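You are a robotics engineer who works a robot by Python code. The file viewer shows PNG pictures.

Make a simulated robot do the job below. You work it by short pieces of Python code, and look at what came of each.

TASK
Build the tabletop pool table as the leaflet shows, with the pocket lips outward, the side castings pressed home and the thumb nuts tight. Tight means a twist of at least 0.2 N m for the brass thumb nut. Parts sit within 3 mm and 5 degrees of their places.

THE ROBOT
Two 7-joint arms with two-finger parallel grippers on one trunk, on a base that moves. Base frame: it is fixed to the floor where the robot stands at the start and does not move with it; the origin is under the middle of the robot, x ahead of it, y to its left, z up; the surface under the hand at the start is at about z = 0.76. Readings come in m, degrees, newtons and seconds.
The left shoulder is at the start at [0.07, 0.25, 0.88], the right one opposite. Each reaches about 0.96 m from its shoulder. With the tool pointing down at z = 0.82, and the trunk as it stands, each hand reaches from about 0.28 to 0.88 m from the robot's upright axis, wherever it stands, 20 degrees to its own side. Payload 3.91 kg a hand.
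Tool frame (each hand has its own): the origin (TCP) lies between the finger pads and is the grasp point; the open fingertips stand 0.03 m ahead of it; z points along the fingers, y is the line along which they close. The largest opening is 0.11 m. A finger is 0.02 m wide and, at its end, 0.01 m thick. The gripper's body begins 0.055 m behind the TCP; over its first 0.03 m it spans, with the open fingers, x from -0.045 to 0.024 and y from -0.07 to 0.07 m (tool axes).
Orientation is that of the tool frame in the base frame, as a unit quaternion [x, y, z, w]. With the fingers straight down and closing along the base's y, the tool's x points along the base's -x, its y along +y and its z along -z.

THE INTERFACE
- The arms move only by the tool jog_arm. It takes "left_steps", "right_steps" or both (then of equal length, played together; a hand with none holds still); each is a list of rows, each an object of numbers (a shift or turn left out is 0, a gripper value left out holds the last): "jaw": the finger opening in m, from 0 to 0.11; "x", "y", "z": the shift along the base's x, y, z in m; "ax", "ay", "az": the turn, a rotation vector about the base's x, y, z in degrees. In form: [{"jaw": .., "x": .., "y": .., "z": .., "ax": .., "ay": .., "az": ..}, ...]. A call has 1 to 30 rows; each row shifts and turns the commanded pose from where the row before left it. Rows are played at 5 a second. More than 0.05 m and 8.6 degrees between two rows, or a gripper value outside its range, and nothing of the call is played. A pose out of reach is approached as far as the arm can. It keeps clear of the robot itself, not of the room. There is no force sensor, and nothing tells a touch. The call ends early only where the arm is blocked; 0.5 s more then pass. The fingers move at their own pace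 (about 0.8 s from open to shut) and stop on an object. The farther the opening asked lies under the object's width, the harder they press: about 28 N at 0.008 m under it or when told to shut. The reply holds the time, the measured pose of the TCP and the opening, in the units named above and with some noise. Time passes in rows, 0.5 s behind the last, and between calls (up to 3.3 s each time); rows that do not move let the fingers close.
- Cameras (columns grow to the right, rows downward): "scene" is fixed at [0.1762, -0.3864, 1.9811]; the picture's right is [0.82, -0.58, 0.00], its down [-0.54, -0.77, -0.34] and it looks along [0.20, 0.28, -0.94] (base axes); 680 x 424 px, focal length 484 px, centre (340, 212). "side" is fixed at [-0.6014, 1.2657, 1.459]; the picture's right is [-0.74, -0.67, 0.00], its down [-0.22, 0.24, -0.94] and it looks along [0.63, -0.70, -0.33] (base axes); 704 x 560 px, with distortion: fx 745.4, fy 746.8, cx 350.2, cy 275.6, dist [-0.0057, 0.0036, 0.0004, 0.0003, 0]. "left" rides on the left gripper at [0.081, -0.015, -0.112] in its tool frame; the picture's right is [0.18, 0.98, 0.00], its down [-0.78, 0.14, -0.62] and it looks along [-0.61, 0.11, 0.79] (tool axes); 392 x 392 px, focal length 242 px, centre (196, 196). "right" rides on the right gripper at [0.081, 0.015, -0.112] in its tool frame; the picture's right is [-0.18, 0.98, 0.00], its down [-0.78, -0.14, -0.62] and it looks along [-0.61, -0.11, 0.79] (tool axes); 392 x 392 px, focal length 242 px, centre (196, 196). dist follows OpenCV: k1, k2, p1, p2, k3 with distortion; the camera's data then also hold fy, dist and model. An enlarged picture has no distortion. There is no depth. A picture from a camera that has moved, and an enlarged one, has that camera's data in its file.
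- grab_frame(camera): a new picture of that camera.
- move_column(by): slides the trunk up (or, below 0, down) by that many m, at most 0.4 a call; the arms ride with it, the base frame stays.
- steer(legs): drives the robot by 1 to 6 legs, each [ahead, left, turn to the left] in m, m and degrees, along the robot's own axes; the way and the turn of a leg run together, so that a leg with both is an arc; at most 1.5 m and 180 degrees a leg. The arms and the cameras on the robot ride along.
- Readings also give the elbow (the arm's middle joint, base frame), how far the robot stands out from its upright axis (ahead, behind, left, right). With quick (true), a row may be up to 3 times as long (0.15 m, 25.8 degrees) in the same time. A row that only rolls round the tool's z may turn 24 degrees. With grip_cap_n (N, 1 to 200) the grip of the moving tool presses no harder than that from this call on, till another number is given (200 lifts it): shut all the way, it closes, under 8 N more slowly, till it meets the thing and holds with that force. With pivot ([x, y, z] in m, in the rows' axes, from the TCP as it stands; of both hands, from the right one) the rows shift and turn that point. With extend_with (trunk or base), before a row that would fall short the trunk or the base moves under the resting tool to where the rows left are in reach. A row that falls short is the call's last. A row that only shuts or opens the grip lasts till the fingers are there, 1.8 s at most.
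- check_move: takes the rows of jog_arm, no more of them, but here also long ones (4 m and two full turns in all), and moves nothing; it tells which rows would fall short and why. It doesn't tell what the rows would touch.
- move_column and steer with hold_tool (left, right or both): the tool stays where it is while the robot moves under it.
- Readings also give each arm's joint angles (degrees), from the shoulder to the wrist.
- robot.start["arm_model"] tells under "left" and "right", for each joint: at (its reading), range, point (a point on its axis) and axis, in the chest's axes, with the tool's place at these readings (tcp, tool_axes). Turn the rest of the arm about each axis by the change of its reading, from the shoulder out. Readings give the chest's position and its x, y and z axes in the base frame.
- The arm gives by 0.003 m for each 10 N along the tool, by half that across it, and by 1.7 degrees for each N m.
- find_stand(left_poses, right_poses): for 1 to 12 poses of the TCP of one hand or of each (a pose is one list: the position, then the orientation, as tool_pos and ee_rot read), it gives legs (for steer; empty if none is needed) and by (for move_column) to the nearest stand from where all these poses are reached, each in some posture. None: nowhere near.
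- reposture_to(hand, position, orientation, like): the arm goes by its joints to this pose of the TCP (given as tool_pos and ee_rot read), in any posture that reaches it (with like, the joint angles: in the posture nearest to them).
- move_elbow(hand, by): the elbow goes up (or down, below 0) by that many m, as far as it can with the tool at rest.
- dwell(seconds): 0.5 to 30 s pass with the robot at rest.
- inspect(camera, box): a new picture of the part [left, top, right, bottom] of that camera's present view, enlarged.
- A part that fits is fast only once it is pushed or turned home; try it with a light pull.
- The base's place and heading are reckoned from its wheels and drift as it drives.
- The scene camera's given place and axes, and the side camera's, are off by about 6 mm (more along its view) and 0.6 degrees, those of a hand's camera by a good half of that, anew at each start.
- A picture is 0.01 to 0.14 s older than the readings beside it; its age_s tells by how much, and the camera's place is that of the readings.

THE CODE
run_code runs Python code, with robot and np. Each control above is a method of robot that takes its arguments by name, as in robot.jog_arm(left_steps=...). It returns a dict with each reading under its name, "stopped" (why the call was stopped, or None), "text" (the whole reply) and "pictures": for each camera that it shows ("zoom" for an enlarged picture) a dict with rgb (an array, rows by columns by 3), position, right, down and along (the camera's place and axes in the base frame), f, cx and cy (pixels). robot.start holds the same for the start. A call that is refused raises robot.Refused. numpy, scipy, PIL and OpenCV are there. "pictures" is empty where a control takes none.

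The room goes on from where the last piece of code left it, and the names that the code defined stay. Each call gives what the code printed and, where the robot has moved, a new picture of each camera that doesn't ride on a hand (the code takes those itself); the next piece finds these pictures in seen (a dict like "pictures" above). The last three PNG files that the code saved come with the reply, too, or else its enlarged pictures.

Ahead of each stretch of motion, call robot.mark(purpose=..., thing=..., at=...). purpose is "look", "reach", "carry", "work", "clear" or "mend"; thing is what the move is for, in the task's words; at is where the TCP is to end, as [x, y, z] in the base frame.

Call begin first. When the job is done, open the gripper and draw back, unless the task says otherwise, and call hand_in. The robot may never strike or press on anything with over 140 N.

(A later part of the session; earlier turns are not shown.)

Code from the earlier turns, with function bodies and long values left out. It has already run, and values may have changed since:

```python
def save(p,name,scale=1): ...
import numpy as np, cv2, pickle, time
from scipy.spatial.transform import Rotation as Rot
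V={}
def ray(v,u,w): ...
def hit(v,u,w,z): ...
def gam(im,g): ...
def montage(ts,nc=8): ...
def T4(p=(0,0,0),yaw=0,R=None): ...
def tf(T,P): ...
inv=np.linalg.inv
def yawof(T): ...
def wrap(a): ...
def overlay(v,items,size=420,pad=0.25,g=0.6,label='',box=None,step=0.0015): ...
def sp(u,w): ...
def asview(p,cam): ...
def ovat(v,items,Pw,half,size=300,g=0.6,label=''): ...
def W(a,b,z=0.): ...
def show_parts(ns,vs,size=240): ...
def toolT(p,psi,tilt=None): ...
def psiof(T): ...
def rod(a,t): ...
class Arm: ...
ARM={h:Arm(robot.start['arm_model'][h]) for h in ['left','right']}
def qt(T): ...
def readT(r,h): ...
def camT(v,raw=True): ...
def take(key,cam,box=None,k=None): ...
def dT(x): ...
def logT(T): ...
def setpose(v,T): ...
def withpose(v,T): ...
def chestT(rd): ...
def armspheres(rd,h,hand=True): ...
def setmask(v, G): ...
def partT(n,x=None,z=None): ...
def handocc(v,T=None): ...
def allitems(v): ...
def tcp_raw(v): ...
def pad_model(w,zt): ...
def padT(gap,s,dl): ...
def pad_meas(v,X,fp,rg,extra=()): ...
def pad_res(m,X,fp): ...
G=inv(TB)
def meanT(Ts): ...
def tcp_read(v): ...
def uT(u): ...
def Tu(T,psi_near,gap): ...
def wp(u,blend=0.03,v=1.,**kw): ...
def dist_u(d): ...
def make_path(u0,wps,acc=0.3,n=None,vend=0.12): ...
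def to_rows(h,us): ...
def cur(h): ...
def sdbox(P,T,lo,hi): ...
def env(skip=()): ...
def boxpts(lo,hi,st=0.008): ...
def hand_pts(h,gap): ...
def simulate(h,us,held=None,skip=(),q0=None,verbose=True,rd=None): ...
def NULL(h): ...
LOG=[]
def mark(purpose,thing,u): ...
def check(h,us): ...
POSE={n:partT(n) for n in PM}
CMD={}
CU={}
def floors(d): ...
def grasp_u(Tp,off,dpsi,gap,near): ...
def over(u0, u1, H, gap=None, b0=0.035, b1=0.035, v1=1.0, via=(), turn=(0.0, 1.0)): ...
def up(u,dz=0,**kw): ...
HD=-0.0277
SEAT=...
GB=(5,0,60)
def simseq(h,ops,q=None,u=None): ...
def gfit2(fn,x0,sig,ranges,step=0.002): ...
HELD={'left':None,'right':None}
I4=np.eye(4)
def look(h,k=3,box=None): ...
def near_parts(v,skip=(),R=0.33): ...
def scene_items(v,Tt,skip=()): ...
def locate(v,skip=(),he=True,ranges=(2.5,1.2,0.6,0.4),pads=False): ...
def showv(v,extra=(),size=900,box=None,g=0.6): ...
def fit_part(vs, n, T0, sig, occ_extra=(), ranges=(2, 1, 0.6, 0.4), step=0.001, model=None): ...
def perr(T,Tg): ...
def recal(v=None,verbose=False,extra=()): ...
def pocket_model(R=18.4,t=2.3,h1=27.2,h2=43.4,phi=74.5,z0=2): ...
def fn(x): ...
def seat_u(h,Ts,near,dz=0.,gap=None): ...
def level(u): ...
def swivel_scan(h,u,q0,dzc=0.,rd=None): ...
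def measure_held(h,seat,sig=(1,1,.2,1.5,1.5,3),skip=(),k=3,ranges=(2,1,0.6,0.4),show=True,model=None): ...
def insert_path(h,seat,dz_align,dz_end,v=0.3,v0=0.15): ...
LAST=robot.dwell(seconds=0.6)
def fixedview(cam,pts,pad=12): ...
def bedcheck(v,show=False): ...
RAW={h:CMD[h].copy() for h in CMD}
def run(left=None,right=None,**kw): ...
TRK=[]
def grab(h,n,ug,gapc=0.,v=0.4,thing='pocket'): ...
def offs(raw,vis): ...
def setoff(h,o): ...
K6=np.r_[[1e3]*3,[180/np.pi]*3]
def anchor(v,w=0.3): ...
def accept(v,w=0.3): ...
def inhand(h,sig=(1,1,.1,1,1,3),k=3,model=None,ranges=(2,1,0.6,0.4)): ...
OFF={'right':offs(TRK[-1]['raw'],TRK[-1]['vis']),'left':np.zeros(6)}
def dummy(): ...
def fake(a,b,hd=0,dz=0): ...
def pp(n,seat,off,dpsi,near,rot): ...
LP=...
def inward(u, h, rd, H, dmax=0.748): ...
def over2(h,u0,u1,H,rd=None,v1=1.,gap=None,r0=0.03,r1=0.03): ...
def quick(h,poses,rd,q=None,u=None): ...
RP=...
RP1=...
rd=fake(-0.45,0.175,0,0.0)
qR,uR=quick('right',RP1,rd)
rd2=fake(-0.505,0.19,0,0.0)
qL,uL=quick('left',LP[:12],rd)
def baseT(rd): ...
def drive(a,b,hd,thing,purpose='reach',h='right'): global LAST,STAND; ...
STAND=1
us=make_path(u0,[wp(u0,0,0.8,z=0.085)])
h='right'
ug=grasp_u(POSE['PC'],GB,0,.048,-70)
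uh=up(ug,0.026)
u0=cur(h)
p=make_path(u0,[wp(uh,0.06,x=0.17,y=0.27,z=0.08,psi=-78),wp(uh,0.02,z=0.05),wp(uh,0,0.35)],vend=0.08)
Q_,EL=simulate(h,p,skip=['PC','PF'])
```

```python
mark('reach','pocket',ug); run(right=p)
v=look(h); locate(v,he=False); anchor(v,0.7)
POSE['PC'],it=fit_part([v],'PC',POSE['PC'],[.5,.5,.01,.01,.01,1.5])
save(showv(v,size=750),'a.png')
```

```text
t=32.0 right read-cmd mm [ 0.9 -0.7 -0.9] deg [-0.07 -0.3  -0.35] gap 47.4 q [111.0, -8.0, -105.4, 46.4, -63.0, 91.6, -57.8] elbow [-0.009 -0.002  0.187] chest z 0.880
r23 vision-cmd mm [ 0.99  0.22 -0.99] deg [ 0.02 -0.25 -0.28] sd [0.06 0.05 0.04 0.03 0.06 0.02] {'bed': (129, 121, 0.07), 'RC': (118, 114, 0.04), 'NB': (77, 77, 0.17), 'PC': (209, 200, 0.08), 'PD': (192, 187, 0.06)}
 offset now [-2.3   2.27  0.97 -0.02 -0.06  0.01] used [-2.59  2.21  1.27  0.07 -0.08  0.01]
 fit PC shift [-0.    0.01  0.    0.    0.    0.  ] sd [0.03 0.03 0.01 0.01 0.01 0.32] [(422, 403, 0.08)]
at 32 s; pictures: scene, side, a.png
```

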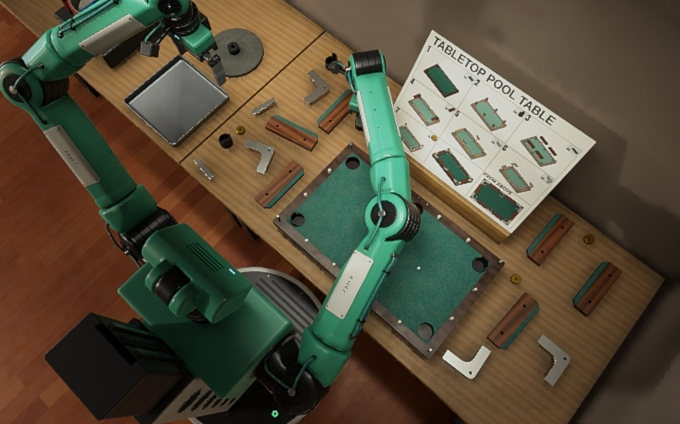

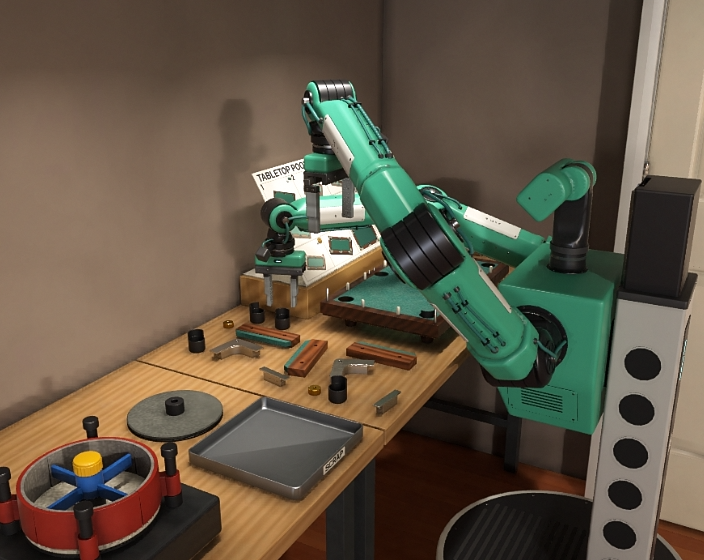

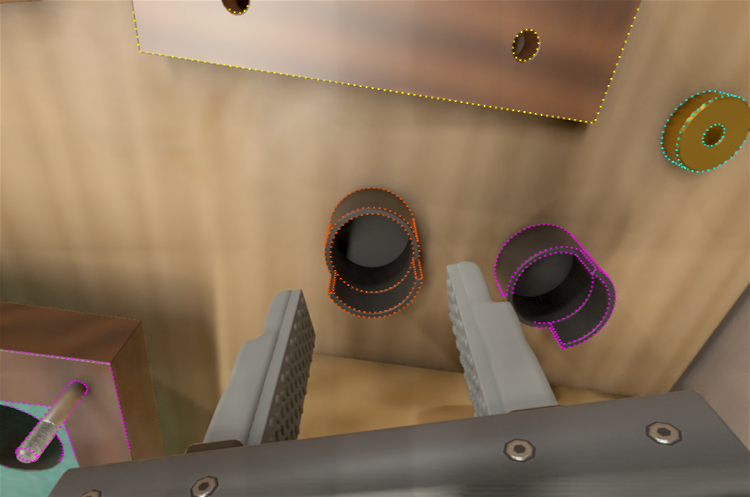

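```python
ug=grasp_u(POSE['PC'],GB,0,.048,-70); grab(h,'PC',ug,gapc=0.029)
v=inhand(h); save(overlay(v,v['pit'],size=450,pad=0.6,g=0.5),'a.png')
ut=seat_u(h,SEAT['Pnr'],-135,0.0305); u0=cur(h)
us=make_path(u0,[wp(u0,0.02,dz=0.04),wp(u0,0.06,x=0.19,y=0.285,z=0.11,psi=-75),wp(ut,0.025,z=0.105),wp(ut,0.005,0.5,dz=0.012),wp(ut,0,0.25)],vend=0.06)
Q_,EL=simulate(h,us,held=HELD[h])
```

```text
t=33.7 right read-cmd mm [ 1.4 -1.1  1.8] deg [-0.08 -0.08  0.07] gap 34.5 q [110.0, -7.6, -107.6, 48.1, -61.9, 89.0, -57.3] elbow [-0.004 -0.004  0.182] chest z 0.879
r24 vision-cmd mm [ 0.67  0.   -0.08] deg [-0.01  0.08  0.3 ] sd [0.05 0.07 0.06 0.06 0.07 0.02] {'bed': (41, 37, 0.1), 'RC': (118, 114, 0.04), 'NB': (35, 33, 0.18), 'PD': (217, 213, 0.07)}
 fit PC shift [-0.18  0.41  0.13 -0.18  0.27  0.7 ] sd [0.07 0.06 0.08 0.14 0.15 0.68] [(364, 334, 0.07)]
 offset now [-1.92  2.21  1.19  0.15  0.22 -0.  ] used [-2.19  2.21  1.22  0.12  0.1   0.  ]
 in hand mm [ 5.23  0.04 59.81] tilt [-0.09 -0.07]
right 22 rows; ikerr 0.0000 q_end [ 152.   81. -118.  130.  -60.  110.    7.] margin [ 16.  14.  29.  14. 102.   3. 113.] elbow [-0.335 -0.468  0.115]
   close: ['held-bed 3@21.5', 'held-table 4@0.0', 'body-leaflet 14@0.0', 'elbow-rwall 38@21.5']
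at 34 s; pictures: scene, side, a.png
```

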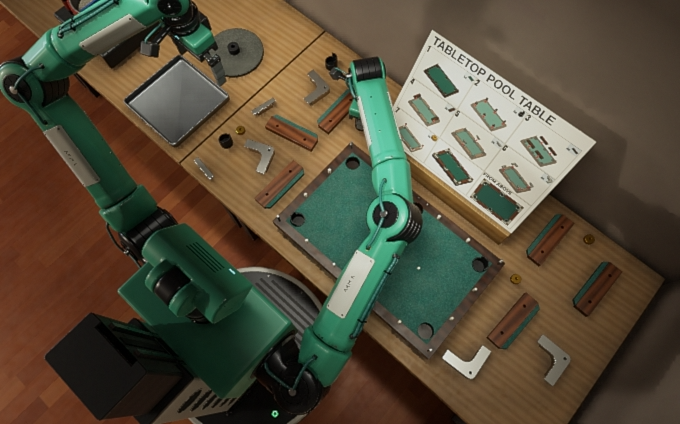

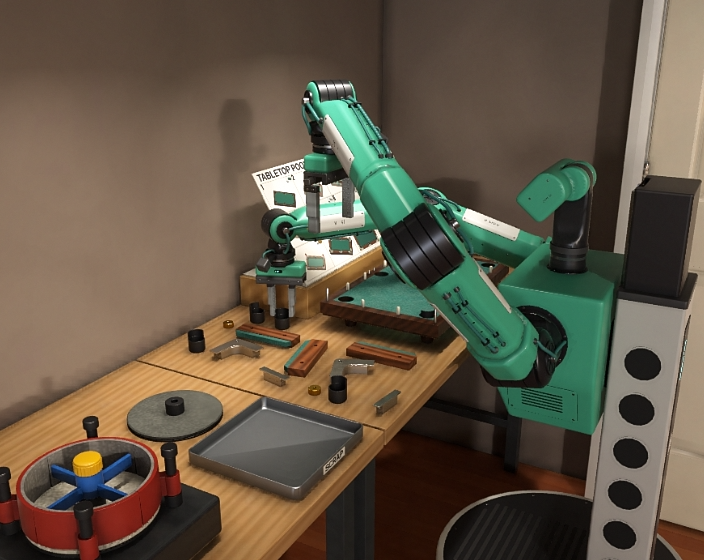

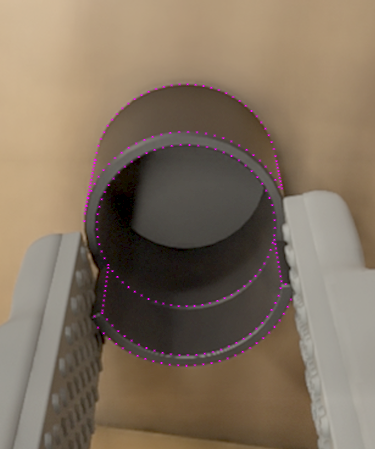

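```python
mark('carry','pocket',up(ut,-0.0305)); run(right=us); print(LAST['stands out'])
v=measure_held(h,SEAT['Pnr']); print(offs(RAW[h],v['Tt'])*K6)
```

```text
STOPPED stopped in row 21 (right hand): the arm was blocked; the commanded pose is now the measured one
time_s: 38.2
left_tool_pos: [0.3065, 0.3241, 1.1335]
left_ee_rot: [-0.114, 0.993, 0.0, -0.001]
left_finger_gap: 0.11
left_joint angles: [168.0, 47.3, -127.1, 91.8, 138.5, -115.3, 38.5]
left_elbow: [0.0005, 0.4521, 1.1534]
right_tool_pos: [0.4081, -0.3747, 0.934]
right_ee_rot: [0.867, 0.498, 0.001, -0.003]
right_finger_gap: 0.0345
right_joint angles: [152.0, 75.4, -112.9, 125.7, -54.9, 110.8, 7.4]
right_elbow: [0.2582, -0.6858, 0.9789]
right joints allow a turn about the tool's z of: [160.0, -180.0]
trunk travel left (down, up): [-0.315, 0.625]
robot x, y, heading: [-0.0137, -0.0992, 13.2]
stands out: [0.467, 0.29, 0.62, 0.709]
chest position: [-0.0129, -0.0999, 0.8802]
chest axes: [[0.9736, 0.2282, -0.003], [-0.2282, 0.9736, -0.0005], [0.0028, 0.0012, 1.0]]
stopped in row 21 (right hand): the arm was blocked; the commanded pose is now the measured one
t=38.2 right read-cmd mm [ 8.8 19.2 41.8] deg [ 2.26  0.38 -0.14] gap 34.5 q [152.0, 75.4, -112.9, 125.7, -54.9, 110.8, 7.4] elbow [-0.317 -0.458  0.149] chest z 0.880
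[0.467, 0.29, 0.62, 0.709]
r25 vision-cmd mm [ 9.66 18.75 41.64] deg [2.33 0.31 0.02] sd [0.09 0.1  0.1  0.04 0.04 0.01] {'bed': (452, 441, 0.09), 'RD': (144, 143, 0.1), 'KC': (229, 223, 0.2)}
 fit PC shift [-0.08  0.1   0.27  0.08 -0.25 -0.61] sd [0.08 0.06 0.13 0.15 0.18 0.53] [(365, 322, 0.06)]
 part vs seat mm [ 9.63 19.22 72.43] deg [0.08 0.12 1.72]
[ 7.4745 20.9617 42.8589  0.4597 -0.054   2.334 ]
at 38 s; pictures: scene, side, a.png
```

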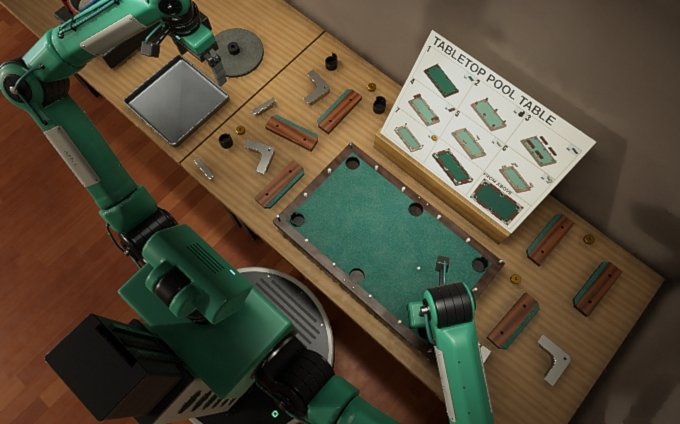

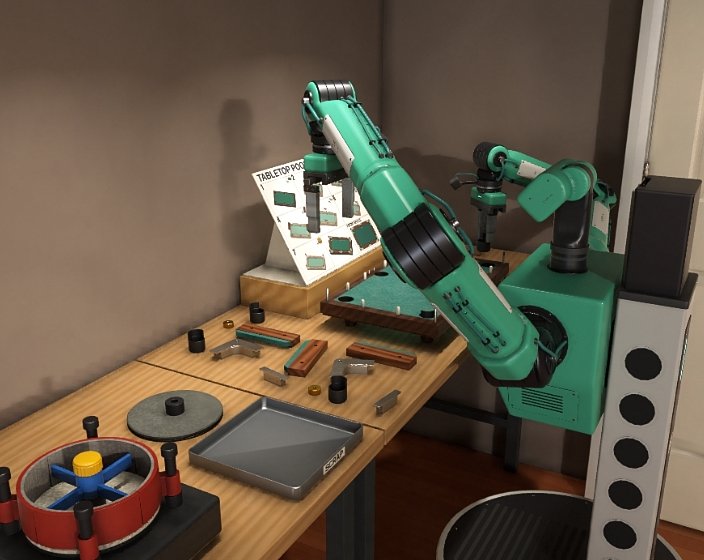

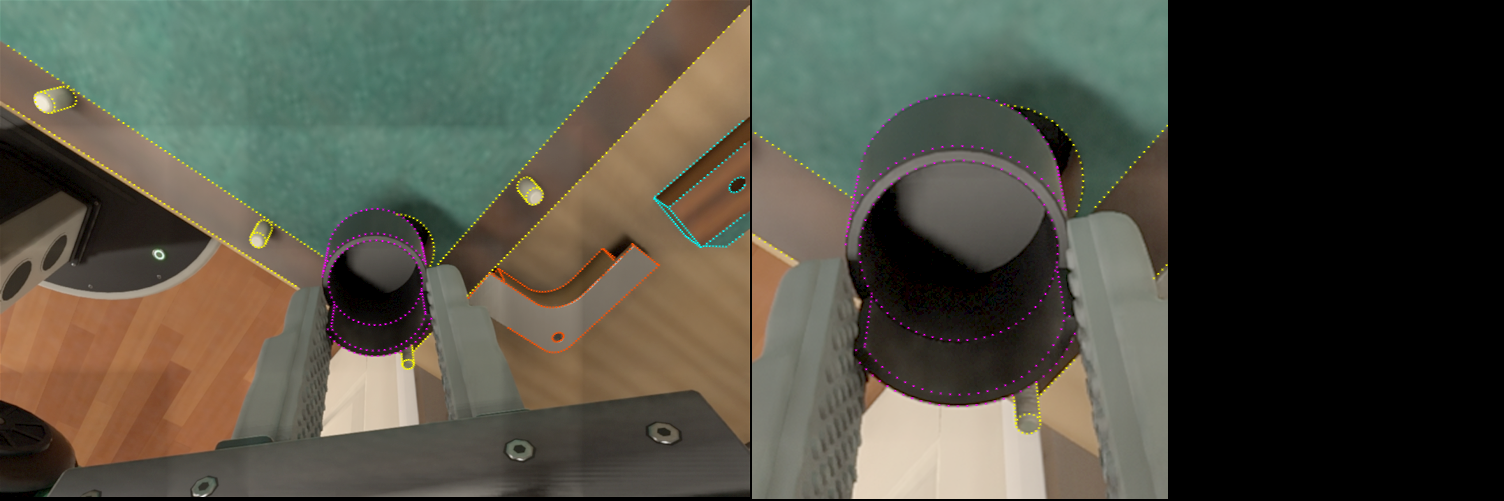

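```python
v25=v
a=take('dd','side',[560,0,704,560],k=2.5); setpose(a,camT(V['d1'],False))
b=take('dd2','side',[570,150,690,290],k=6); setpose(b,camT(V['d1'],False))
save(montage([gam(a['rgb'][:1000],0.7),gam(b['rgb'],0.7)],2),'a.png')
c=take('ss','scene',[380,330,620,424],k=5); setpose(c,camT(V['s1'],False)); save(gam(c['rgb'],0.6),'b.png')
save(gam(v25['rgb'][500:700,480:760],0.9),'c.png',3)
print(a['cx'],a['cy'],a['f'],b['cx'],b['cy'],b['f'])
for i in range(16,22): print(us[i].round(3),EL[2*i+1].round(3))
```

```text
-182.00000000000003 689.0 1865.0 -1318.8000000000002 753.6000000000001 4476.0
[  -0.066   -0.138    0.106 -127.049   -0.004    0.127    0.029] [-0.276 -0.429  0.206]
[  -0.087   -0.172    0.105 -131.226   -0.009    0.122    0.029] [-0.303 -0.448  0.175]
[  -0.104   -0.201    0.103 -134.767   -0.012    0.119    0.029] [-0.324 -0.46   0.145]
[  -0.109   -0.209    0.084 -135.71    -0.013    0.118    0.029] [-0.331 -0.465  0.127]
[  -0.109   -0.209    0.069 -135.71    -0.013    0.118    0.029] [-0.334 -0.467  0.119]
[  -0.109   -0.209    0.063 -135.71    -0.013    0.118    0.029] [-0.335 -0.468  0.115]
at 38 s; pictures: a.png, b.png, c.png
```

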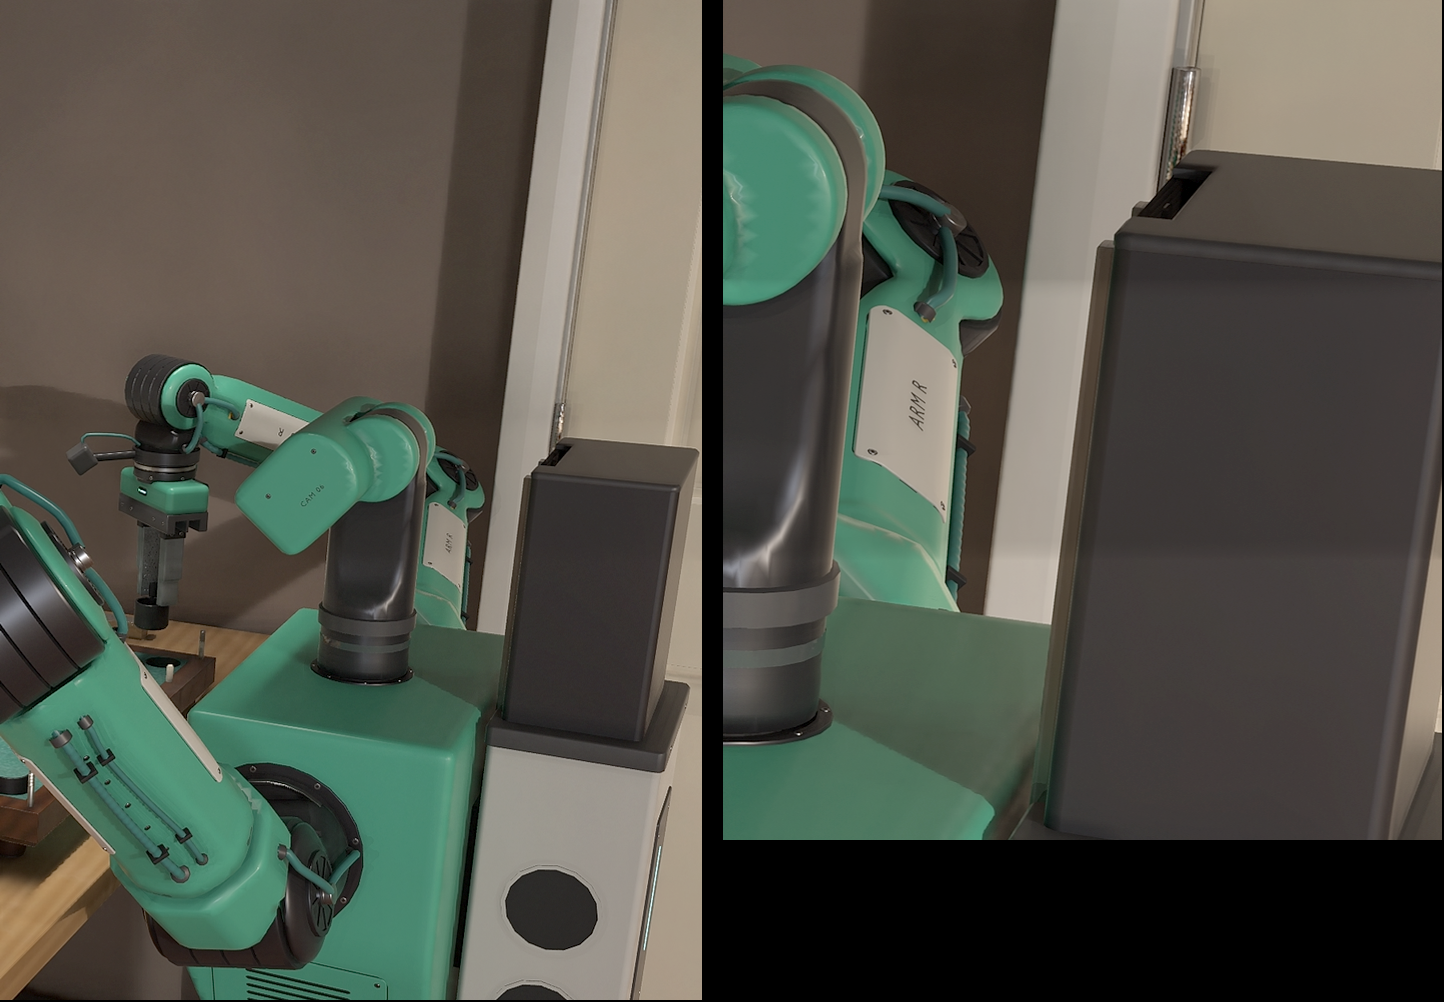

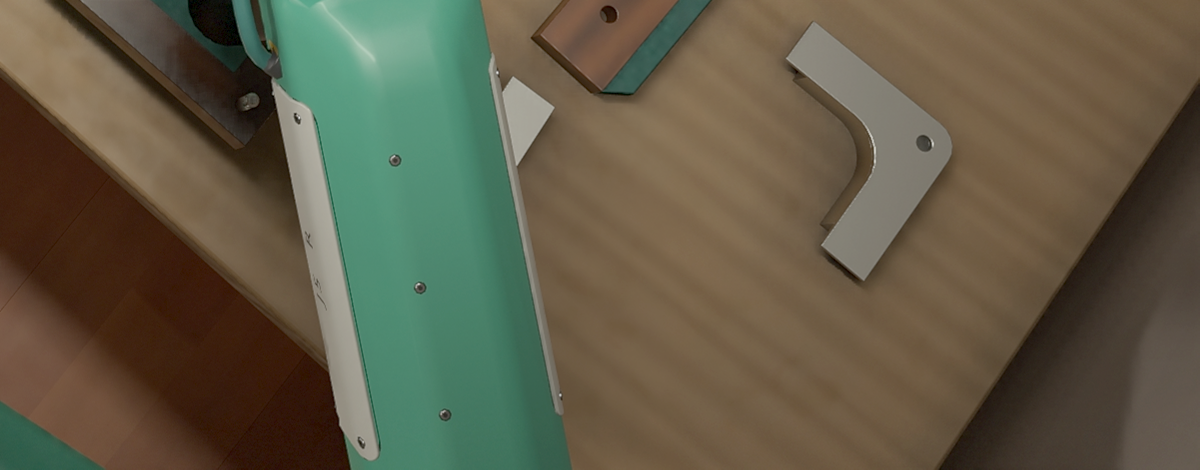

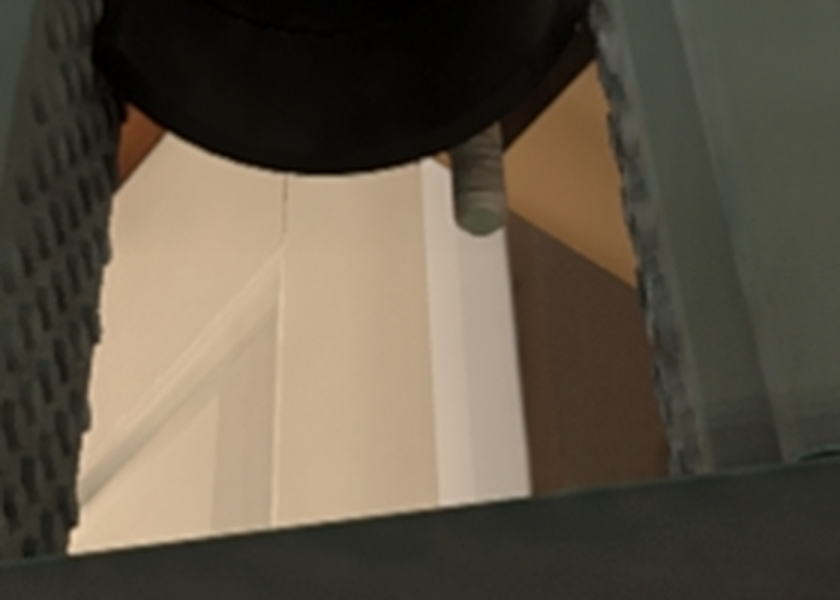

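```python
def vline(v1,uv1,v2,uv2):
    d1=ray(v1,*uv1); d2=ray(v2,*uv2); t=np.linalg.solve(np.c_[d1[:2],-d2[:2]],v2['pos'][:2]-v1['pos'][:2]); return v1['pos']+d1*t[0],v2['pos']+d2*t[1]
print('frame edge',vline(a,(505,380),v25,(480+521/3,500+400/3)))
print('frame/door',vline(a,(562,380),v25,(480+434/3,500+400/3)))
print('door foot (hand cam)',hit(v25,480+160/3,500+137/3,-0.83),hit(v25,480+115/3,500+190/3,-0.83))
sv=dict(seen['side']); sv=asview(sv,'side'); setpose(sv,camT(V['d1'],False))
print('door foot (side)',hit(sv,650,517,-0.83),hit(sv,700,527,-0.83))
print(LOG[-1]['rd']['text'][:100], v25['pos'], a['pos'])
save(gam(seen['side']['rgb'][430:560,560:704],0.7),'a.png',4)
```

```text
frame edge (array([-0.3795, -0.4754,  0.2873]), array([-0.3795, -0.4754, -0.3177]))
frame/door (array([-0.4358, -0.4864,  0.2903]), array([-0.4358, -0.4864, -0.3759]))
door foot (hand cam) [-0.6775 -0.495  -0.83  ] [-0.7253 -0.4949 -0.83  ]
door foot (side) [-0.5783 -0.4967 -0.83  ] [-0.7183 -0.5193 -0.83  ]
time_s: 38.2
left_tool_pos: [0.3065, 0.3241, 1.1335]
left_ee_rot: [-0.114, 0.993, 0.0, -0.001]
left_ [-0.0356 -0.1419  0.2166] [-0.707   1.648   0.6291]
at 38 s; pictures: a.png
```

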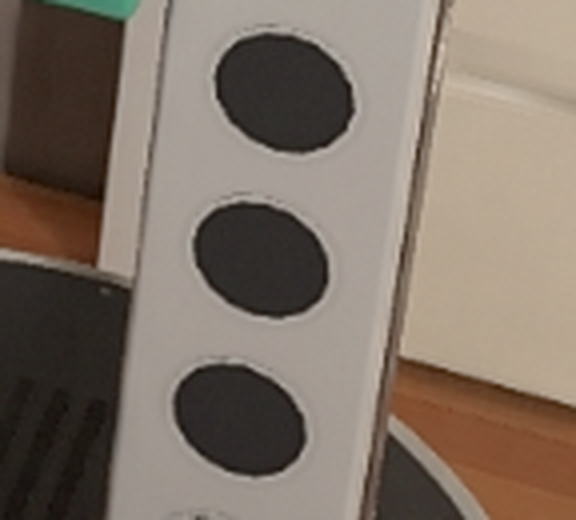

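```python
_env0=env
def env(skip=()):
    E=_env0(skip); E['door']=(np.eye(4),[-1.5,-.7,-1],[-.372,-.470,1.5]); return E
h='right'; HELD[h]=('PC',inv(v25['Tt'])@v25['Tp'])
# the commanded pose is now the measured one
o=OFF[h]; Tt=v25['Tt']; RAW[h]=inv(G)@T4(Tt[:3,3]-o[:3],R=Rot.from_rotvec(-o[3:]).as_matrix()@Tt[:3,:3]); setoff(h,o); print(cur(h))
def quick(h,poses,rd,q=None,u=None):
    A=ARM[h]; C=G@chestT(rd); Ci=inv(C); q=np.array(LAST[h+'_joint angles'],float) if q is None else q
    if u is None: u=Tu(C@A.fk(q)[0],CU[h][3],0.05)
    for nm,ut in poses:
        ut=np.array(ut,float); H=max(0.085,ut[2]); E=0; mg=np.full(7,999.); eb=9; ez=9; ch=9
        for uu in make_path(u,over2(h,u,ut,H,rd)):
            q,e=A.ik(Ci@uT(uu),q); E=max(E,e); mg=np.minimum(mg,np.minimum(q-A.rg[:,0],A.rg[:,1]-q)); el=tf(C,A.fk(q)[1][3]); ez=min(ez,el[2])
            eb=min(eb,el[1]+.593-.088,sdbox(el[None],I4,[-1.5,-.7,-1],[-.372,-.470,1.5])[0]-.088)
            cam=tf(Ci@uT(uu),[[.094,0,-.127]]); ch=min(ch,sdbox(cam,I4,[-.1,-.18,-.2],[.127,.18,.11])[0]-.03)
        print('%-4s %s%s%s room %.0f z%.0f ch%.0f'%(nm,'ERR%.3f '%E if E>1e-3 else '',q.round().astype(int).tolist(),{i+1:int(m) for i,m in enumerate(mg) if m<10},eb*1e3,ez*100,ch*100)); u=ut
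    return q,u
ut=seat_u(h,SEAT['Pnr'],-135,0.0)
for st in [(-0.4475,0.31,0,0),(-0.4475,0.31,0,0.08),(-0.50,0.32,0,0),(-0.50,0.32,0,0.06),(-0.48,0.31,-10,0)]:
    print(st,end=' '); quick(h,[('Pnr',ut),('up',up(ut,z=0.085))],fake(*st))
dummy()
```

```text
[  -0.099    -0.1899    0.1043 -133.3771    0.3002    0.1337    0.029 ]
(-0.4475, 0.31, 0, 0) Pnr  ERR0.050 [170, 92, -141, 118, -76, 115, -14]{1: 0, 3: 6, 6: 0} room 40 z5 ch29
up   ERR0.054 [170, 86, -138, 114, -71, 115, -14]{1: 0, 3: 6, 6: 0} room 40 z6 ch36
(-0.4475, 0.31, 0, 0.08) Pnr  ERR0.042 [139, 103, -116, 125, -85, 114, -20]{1: 0, 3: 2, 6: 0} room 40 z7 ch29
up   [116, 99, -88, 122, -78, 115, -18]{6: 0} room 42 z7 ch36
(-0.5, 0.32, 0, 0) Pnr  ERR0.010 [170, 90, -143, 113, -78, 115, -20]{1: 0, 3: 4, 6: 0} room 50 z6 ch29
up   ERR0.013 [170, 83, -140, 108, -73, 115, -20]{1: 0, 3: 4, 6: 0} room 51 z7 ch40
(-0.5, 0.32, 0, 0.06) Pnr  [132, 94, -112, 116, -83, 109, -21]{1: 8, 6: 0} room 50 z10 ch29
up   [136, 91, -108, 113, -79, 115, -20]{6: 0} room 50 z10 ch40
(-0.48, 0.31, -10, 0) Pnr  [139, 76, -120, 111, -72, 103, -20]{6: 4} room 40 z13 ch29
up   [143, 73, -117, 107, -69, 108, -21]{6: 6} room 41 z13 ch40
at 38 s; pictures: z.png
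```

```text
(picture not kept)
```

```python
R2=pp('RD','Rr',(7,-12,33),90,0,-177)+pp('SA','Sf',(0,0,46),-90,-12,-78)+pp('SB','Sn',(0,0,46),-90,-98,8)+pp('KC','Knr',(1,-35,46),90,-90,0)+pp('KD','Kfr',(-35,1,46),0,-90,0)+[('NC',[.159,-.299,-.038,-90,0,0,0]),('Nnr',[-.137,-.237,.054,-60,0,0,0]),('turn',[-.137,-.237,.054,-300,0,0,0])]
R2=pp('RD','Rr',(7,-12,33),-90,-182,-177)[:1]+[('Rr',[0.012,-.225,.033,-360,0,0,0])]+R2[2:]
for dz in (0.14,0.2):
    rd=fake(-0.50,0.32,0,dz); print(dz); q,u=quick(h,[('Pnr',ut),('Rnr',[-.125,-.09,.033,-270,0,0,0]),('RD',[0.056,-.357,-.037,-182,0,0,0]),('Rr',[0.012,-.225,.033,0,0,0,0])]+R2[2:],rd)
dummy()
```

```text
0.14
Pnr  [138, 98, -128, 119, -91, 101, -22]{6: 3} room 50 z15 ch29
Rnr  [135, 89, -130, 133, -86, 93, 134]{6: 7} room 50 z15 ch38
RD   [115, 72, -132, 71, -77, 76, -3]{} room 51 z20 ch38
Rr   [125, 78, -126, 99, -84, 87, -162]{7: 9} room 64 z24 ch43
SA   [102, -17, -114, 56, -64, 74, -100]{2: 5, 7: 9} room 64 z24 ch30
Sf   [122, 41, -133, 88, -65, 72, -56]{2: 5} room 266 z26 ch34
SB   [126, -21, -118, 100, -54, 49, 16]{2: 1} room 265 z35 ch22
Sn   [149, 70, -146, 140, -78, 78, -30]{2: 2, 3: 0, 4: 3} room 81 z31 ch20
KC   [155, 108, -143, 105, -104, 104, -90]{1: 5, 3: 0, 4: 4, 6: 0} room 50 z8 ch21
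Knr  [151, 105, -134, 123, -92, 111, -66]{3: 4, 6: 0} room 56 z8 ch31
KD   [110, 62, -139, 43, -60, 76, -117]{3: 3, 6: 2} room 50 z11 ch31
Kfr  [124, 54, -140, 76, -65, 76, -80]{3: 5} room 134 z25 ch54
NC   [110, 53, -138, 57, -61, 71, -96]{3: 7} room 181 z26 ch54
Nnr  [153, 107, -133, 119, -94, 114, -103]{1: 9, 3: 1, 6: 0} room 50 z9 ch32
turn [148, 105, -129, 119, -93, 112, 138]{6: 0} room 57 z10 ch32
0.2
Pnr  [134, 99, -134, 119, -96, 93, -23]{6: 4} room 50 z21 ch29
Rnr  [131, 88, -136, 133, -93, 85, 134]{} room 50 z21 ch38
RD   [110, 70, -136, 70, -73, 67, -4]{} room 50 z26 ch38
Rr   [122, 77, -132, 99, -85, 79, -162]{} room 65 z29 ch43
SA   [96, -18, -117, 55, -67, 70, -100]{2: 4} room 65 z28 ch30
Sf   [117, 41, -135, 89, -67, 66, -55]{2: 4} room 276 z29 ch34
SB   [118, -23, -122, 99, -64, 47, 22]{2: 0} room 274 z38 ch22
Sn   [138, 70, -147, 141, -88, 72, -27]{2: 0, 3: 0, 4: 1} room 85 z35 ch20
KC   [148, 107, -147, 104, -104, 93, -90]{3: 0, 4: 3, 6: 7} room 50 z14 ch21
Knr  [149, 108, -140, 124, -99, 105, -68]{3: 1, 6: 6} room 60 z15 ch31
KD   [102, 61, -141, 41, -54, 70, -119]{3: 0, 6: 7} room 50 z15 ch31
Kfr  [120, 53, -144, 76, -64, 68, -80]{3: 2} room 136 z28 ch54
NC   [104, 51, -140, 54, -57, 65, -98]{3: 3} room 189 z30 ch54
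Nnr  [151, 111, -138, 119, -101, 108, -105]{3: 0, 6: 5} room 50 z13 ch32
turn [158, 114, -141, 119, -103, 112, 134]{3: 5, 6: 0} room 68 z11 ch32
at 38 s; pictures: z.png
```

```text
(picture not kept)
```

```python
S1=V['s1']
for uv in [(640,350),(590,307)]:
    # points read in the earlier enlarged picture of the legs' feet (box 100,130..330,330 shown 1020 px wide)
    s_=424/200*1.5; u_=215+(uv[0]-510)/s_; w_=130+uv[1]/s_; print('leg foot',hit(S1,*sp(u_,w_),-0.83))
for st in [(-0.4475,0.32,0,0.14),(-0.4475,0.32,0,0.18)]:
    rd=fake(*st); A=ARM[h]; q=np.array(LAST['right_joint angles'],float); T0=G@chestT(fake(st[0],st[1],0,0))@A.fk(q)[0]
    for dz in np.linspace(0,st[3],15): q,e=A.ik(inv(G@chestT(fake(st[0],st[1],0,dz)))@T0,q)
    print(st,q.round(),end=' '); quick(h,[('Pnr',ut),('up',up(ut,z=0.085))],rd,q)
dummy()
```

```text
leg foot [-0.1327  0.525  -0.83  ]
leg foot [-0.1349  0.6188 -0.83  ]
(-0.4475, 0.32, 0, 0.14) [ 142.   84. -122.  137.  -72.   99.    7.] Pnr  [140, 108, -124, 125, -93, 109, -24]{4: 7, 6: 1} room 50 z10 ch28
up   [142, 105, -119, 124, -87, 115, -22]{6: 0} room 59 z10 ch37
(-0.4475, 0.32, 0, 0.18) [ 138.   86. -125.  139.  -79.   95.    6.] Pnr  [136, 109, -127, 126, -97, 103, -25]{4: 5, 6: 6} room 50 z14 ch28
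up   [138, 107, -121, 125, -91, 110, -23]{6: 4} room 63 z14 ch37
at 38 s; pictures: z.png
```

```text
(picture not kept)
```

```python
Bm=G@baseT(LAST); drive(Bm[0,3],0.315,0,'pocket (move the elbow away from the door frame)',purpose='mend')
print(LAST['right_joint angles'],tf(G,LAST['right_elbow']))
robot.mark(purpose='mend',thing='pocket (raise the trunk for the wrist)',at=[float(x) for x in CMD['right'][:3,3]])
LAST=robot.move_column(by=0.16,hold_tool='both'); print(LAST['text'])
for k in('left','right'): print(k,perr(G@readT(LAST,k),G@CMD[k]),tf(G,LAST[k+'_elbow']))
v=measure_held('right',SEAT['Pnr']); print(offs(RAW['right'],v['Tt'])*K6)
```

```text
None stand [-0.4506  0.315  -0.8296] -0.09946456209639017 t 39.9
[152.0, 75.2, -112.8, 125.7, -55.0, 111.0, 7.4] [-0.3154 -0.3191  0.1523]
time_s: 42.8
left_tool_pos: [0.2733, 0.4574, 1.134]
left_ee_rot: [-0.116, 0.993, -0.001, -0.001]
left_finger_gap: 0.11
left_joint angles: [164.6, 59.2, -133.0, 114.9, 129.6, -100.2, 45.4]
left_elbow: [-0.0434, 0.6394, 1.2476]
right_tool_pos: [0.3772, -0.2412, 0.9328]
right_ee_rot: [0.867, 0.498, -0.001, 0.0]
right_finger_gap: 0.0345
right_joint angles: [138.6, 85.0, -122.9, 138.4, -75.8, 97.4, 6.6]
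right_elbow: [0.2095, -0.5702, 1.0721]
trunk travel left (down, up): [-0.475, 0.465]
robot x, y, heading: [-0.0487, 0.0361, 13.1]
stands out: [0.464, 0.29, 0.672, 0.722]
chest position: [-0.0444, 0.0349, 1.0396]
chest axes: [[0.9735, 0.2288, -0.0022], [-0.2288, 0.9735, 0.0002], [0.0022, 0.0003, 1.0]]
left mm [ 1.38 -0.48 -0.56] deg [-0.2   0.05  0.28] [-0.3079  0.901   0.418 ]
right mm [ 3.29 -1.84 -1.  ] deg [-0.33 -0.03  0.02] [-0.3379 -0.3344  0.2425]
r26 vision-cmd mm [ 4.6   0.54 -0.53] deg [ 0.1  -0.19  0.28] sd [0.15 0.18 0.12 0.07 0.08 0.03] {'bed': (486, 459, 0.08)}
 fit PC shift [-0.03 -0.02  0.14  0.05 -0.01  0.15] sd [0.1  0.07 0.13 0.15 0.2  0.46] [(365, 336, 0.08)]
 part vs seat mm [ 10.17 158.9   72.01] deg [-0.14  0.37  1.88]
[ 2.4121  2.7538  0.689  -0.0707  0.375   0.1062]
at 43 s; pictures: scene, side, a.png
```

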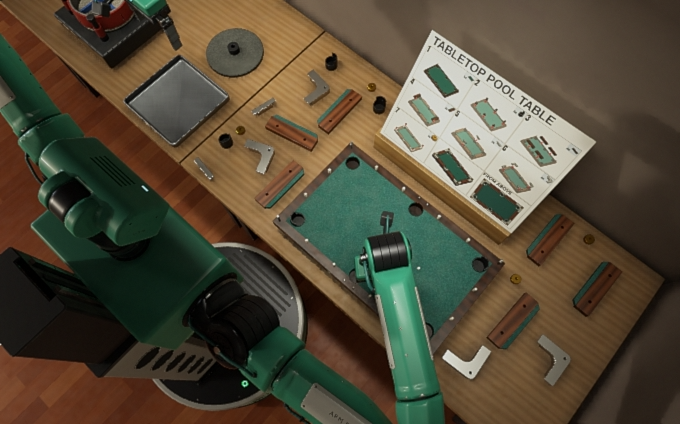

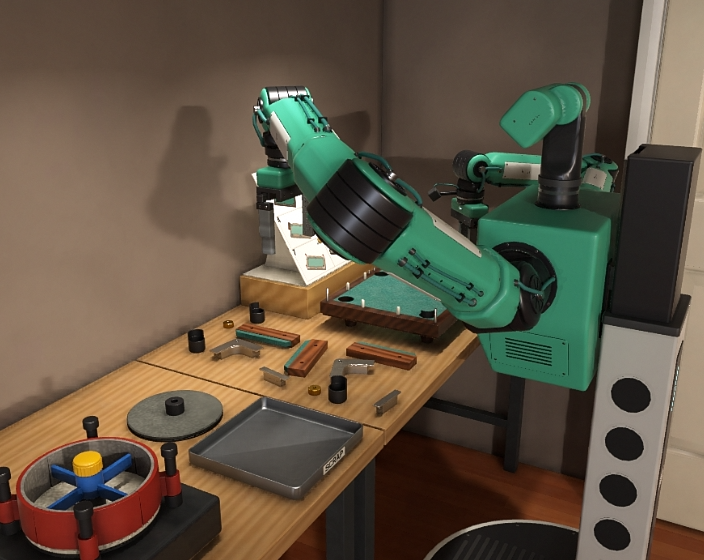

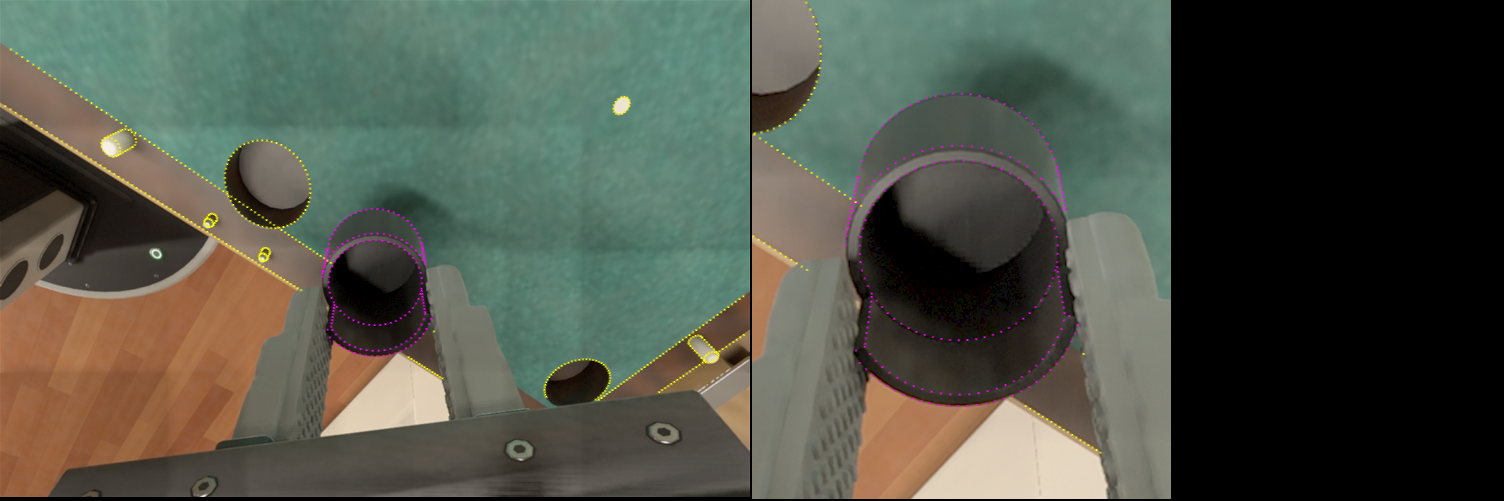

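```python
h='right'; accept(v,1.0); u0=cur(h); ut=seat_u(h,SEAT['Pnr'],-135,0.0315)
us=make_path(u0,[wp(ut,0.025,0.7,z=0.098),wp(ut,0.005,0.45,dz=0.012),wp(ut,0,0.25)],vend=0.06)
Q_,EL=simulate(h,us,held=HELD[h]); assert min(sdbox(EL,I4,[-1.5,-.7,-1],[-.372,-.470,1.5]))>0.12
mark('carry','pocket',up(ut,-0.0315)); 
if not run(right=us):
    v=measure_held(h,SEAT['Pnr']); print(offs(RAW[h],v['Tt'])*K6, OFF[h]*K6)
```

```text
offset now [ 2.41  2.75  0.69 -0.07  0.37  0.11] used [ 2.41  2.75  0.69 -0.07  0.37  0.11]
right 10 rows; ikerr 0.0000 q_end [ 138.  107. -122.  126.  -91.  110.  -22.] margin [ 30.  40.  24.   6.  73.   2. 150.] elbow [-0.438 -0.326  0.129]
   close: ['held-bed 4@9.5', 'elbow-door 44@2.5']
t=45.6 right read-cmd mm [-0.9 -0.8  1.2] deg [ 0.05 -0.34 -0.18] gap 34.5 q [123.2, 105.8, -109.7, 126.6, -89.7, 104.9, -22.4] elbow [-0.451 -0.325  0.162] chest z 1.043
r27 vision-cmd mm [-1.13  1.34 -0.05] deg [ 0.06 -0.34 -0.08] sd [0.08 0.07 0.12 0.04 0.04 0.02] {'bed': (383, 375, 0.07), 'RD': (72, 71, 0.09), 'KC': (230, 225, 0.15)}
 fit PC shift [ 0.12 -0.03  0.1  -0.17 -0.44 -0.33] sd [0.08 0.06 0.13 0.15 0.17 0.49] [(364, 319, 0.07)]
 part vs seat mm [-1.15  0.94 31.53] deg [-0.53  0.34 -0.27]
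[ 1.2842  4.0941  0.6371 -0.397   0.2921  0.1647] [ 2.4121  2.7538  0.689  -0.0707  0.375   0.1062]
at 46 s; pictures: scene, side, a.png
```

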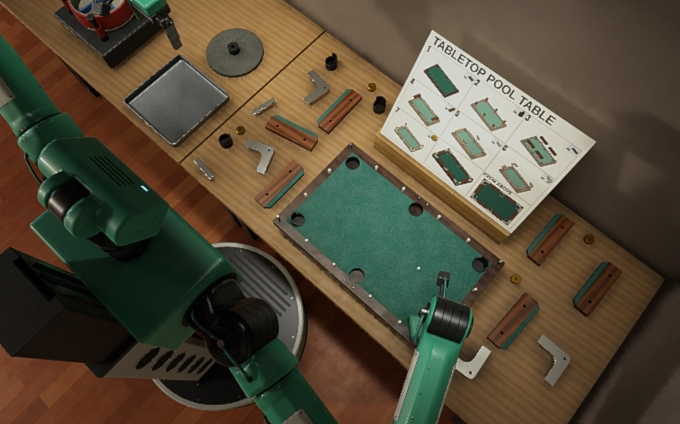

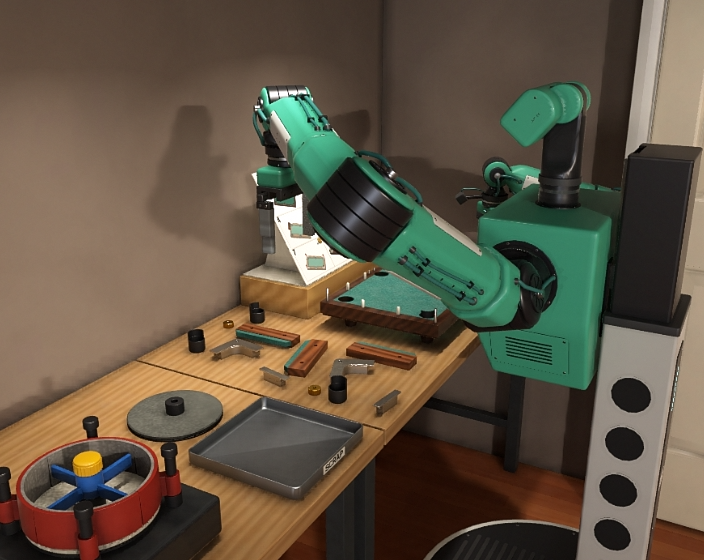

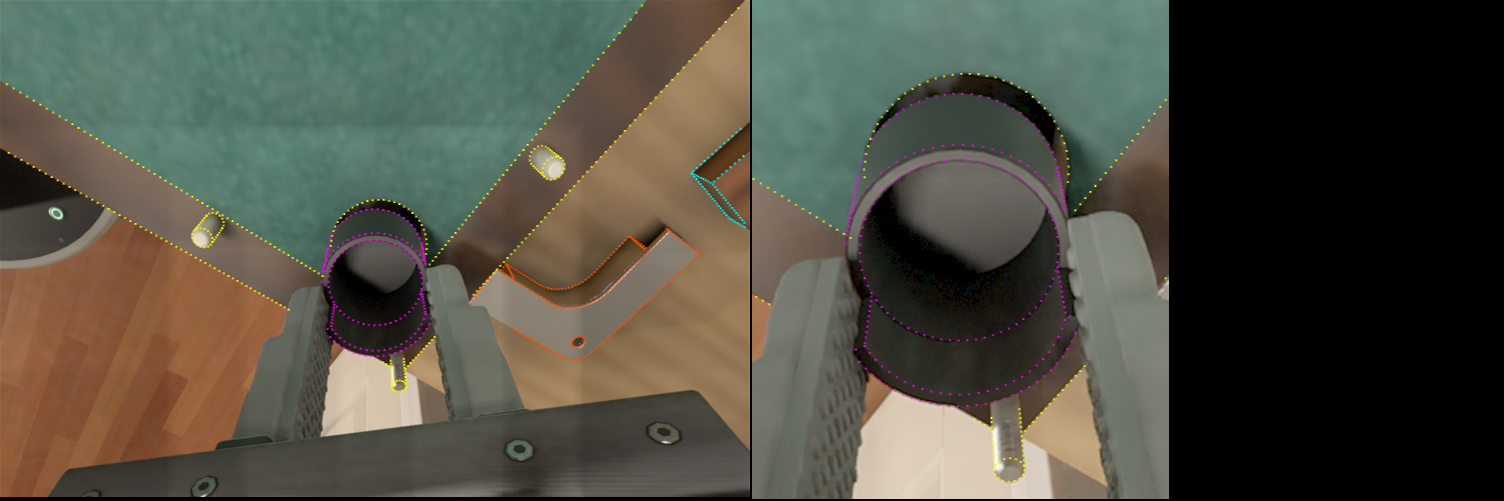

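```python
accept(v,0.8)
us=insert_path(h,SEAT['Pnr'],0.029,-0.0005,v=0.25); mark('carry','pocket',us[-1]); run(right=us)
v=measure_held(h,SEAT['Pnr'],sig=(.3,.3,.2,.5,.5,1),show=False); anchor(v,0.5); save(overlay(v,v['pit']+[v['its'][0][1:]],size=400,pad=0.6,g=0.5),'a.png')
```

```text
offset now [ 1.28  4.09  0.64 -0.4   0.29  0.16] used [ 1.51  3.83  0.65 -0.33  0.31  0.15]
t=46.8 right read-cmd mm [-1.4 -1.3  0.8] deg [ 0.28  0.07 -0.18] gap 34.5 q [120.2, 106.9, -112.4, 126.7, -92.6, 99.6, -24.0] elbow [-0.461 -0.328  0.158] chest z 1.043
r28 vision-cmd mm [0.27 1.02 0.55] deg [ 0.24  0.   -0.1 ] sd [0.07 0.06 0.1  0.04 0.04 0.02] {'bed': (335, 328, 0.1), 'RD': (21, 20, 0.41), 'KC': (211, 206, 0.15)}
 fit PC shift [-0.11  0.2   0.17  0.27  0.09 -0.06] sd [0.18 0.16 0.16 0.29 0.31 0.45] [(237, 211, 0.1)]
 part vs seat mm [0.58 0.97 0.23] deg [-0.13 -0.35  0.18]
 offset now [ 1.78  4.85  1.2  -0.34  0.2   0.39] used [ 1.65  4.34  0.92 -0.33  0.26  0.27]
at 47 s; pictures: scene, side, a.png
```

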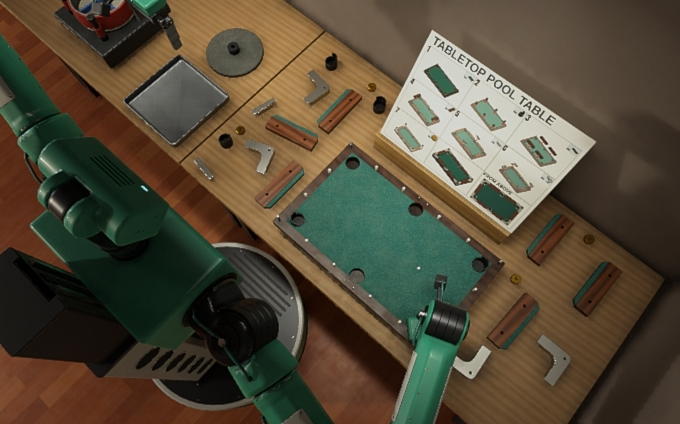

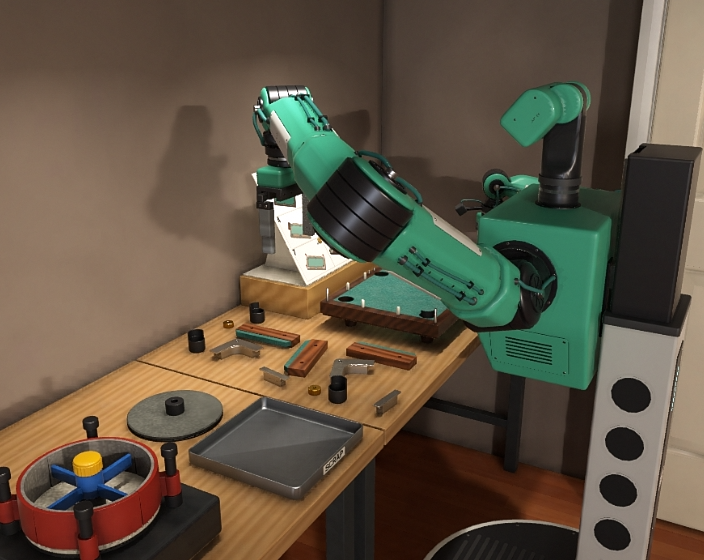

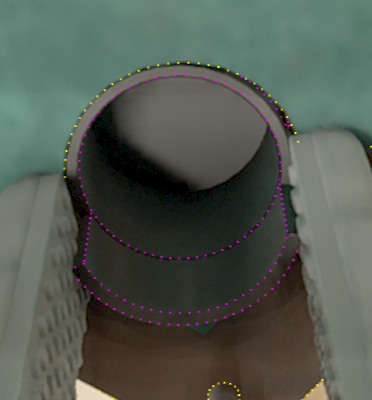

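```python
POSE['PC']=T4([*v['Tp'][:2,3],HD],yawof(v['Tp'])); HELD[h]=None
u0=cur(h); uo=up(u0,gap=0.044); uw=np.array([0.14,-0.165,0.095,-175,0,0,0.066])
p=make_path(uo,[wp(uo,0.03,0.7,z=0.085),wp(uw,0)]); us=np.r_[[uo],p]
Q_,EL=simulate(h,us,skip=['PC'])
# the same posture carried along to the stand on the right
print('elbow after the step',EL[-1]+[0,-0.14,0], sdbox(EL[-1:]+[0,-0.14,0],I4,[-1.5,-.7,-1],[-.372,-.470,1.5]))
mark('clear','pocket',uw); s=run(right=us); dummy()
```

```text
right 12 rows; ikerr 0.0000 q_end [ 115.   65. -113.   90.  -80.   90.   18.] margin [ 47.  41.  33.  17.  71.  10. 149.] elbow [-0.208 -0.292  0.284]
   close: ['finger-bed 1@0.5', 'elbow-door 44@5.0']
elbow after the step [-0.2079 -0.4324  0.2844] [0.1684]
t=50.6 right read-cmd mm [ 0.1 -2.3  0.6] deg [-0.37 -0.01 -0.13] gap 65.2 q [114.6, 65.9, -111.7, 90.9, -80.4, 90.6, 18.5] elbow [-0.216 -0.296  0.277] chest z 1.039
at 51 s; pictures: scene, side, z.png
```

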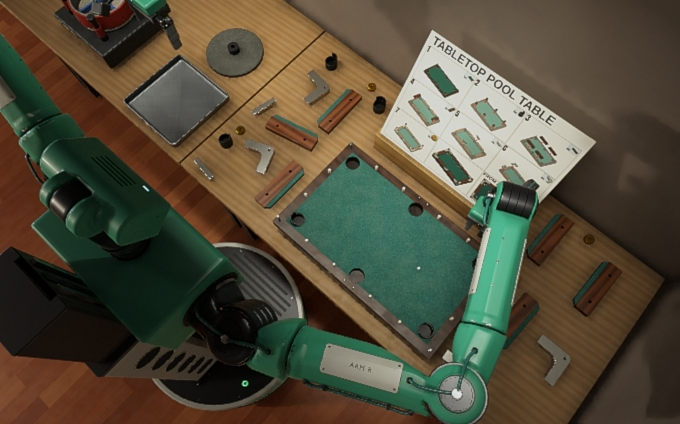

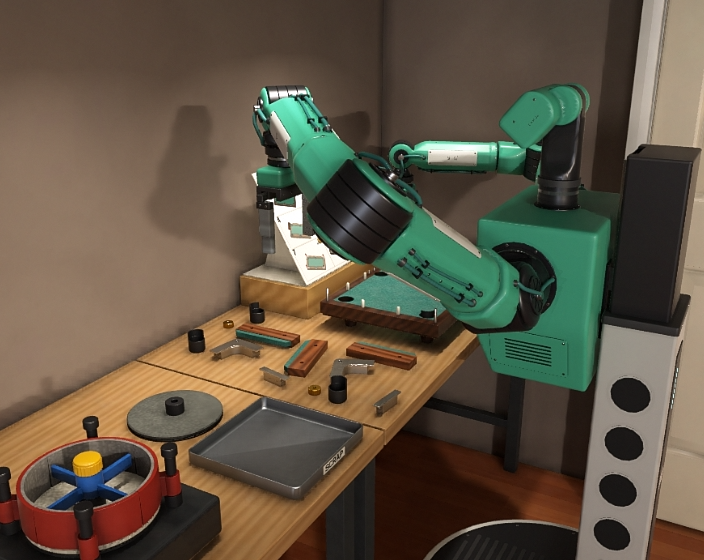

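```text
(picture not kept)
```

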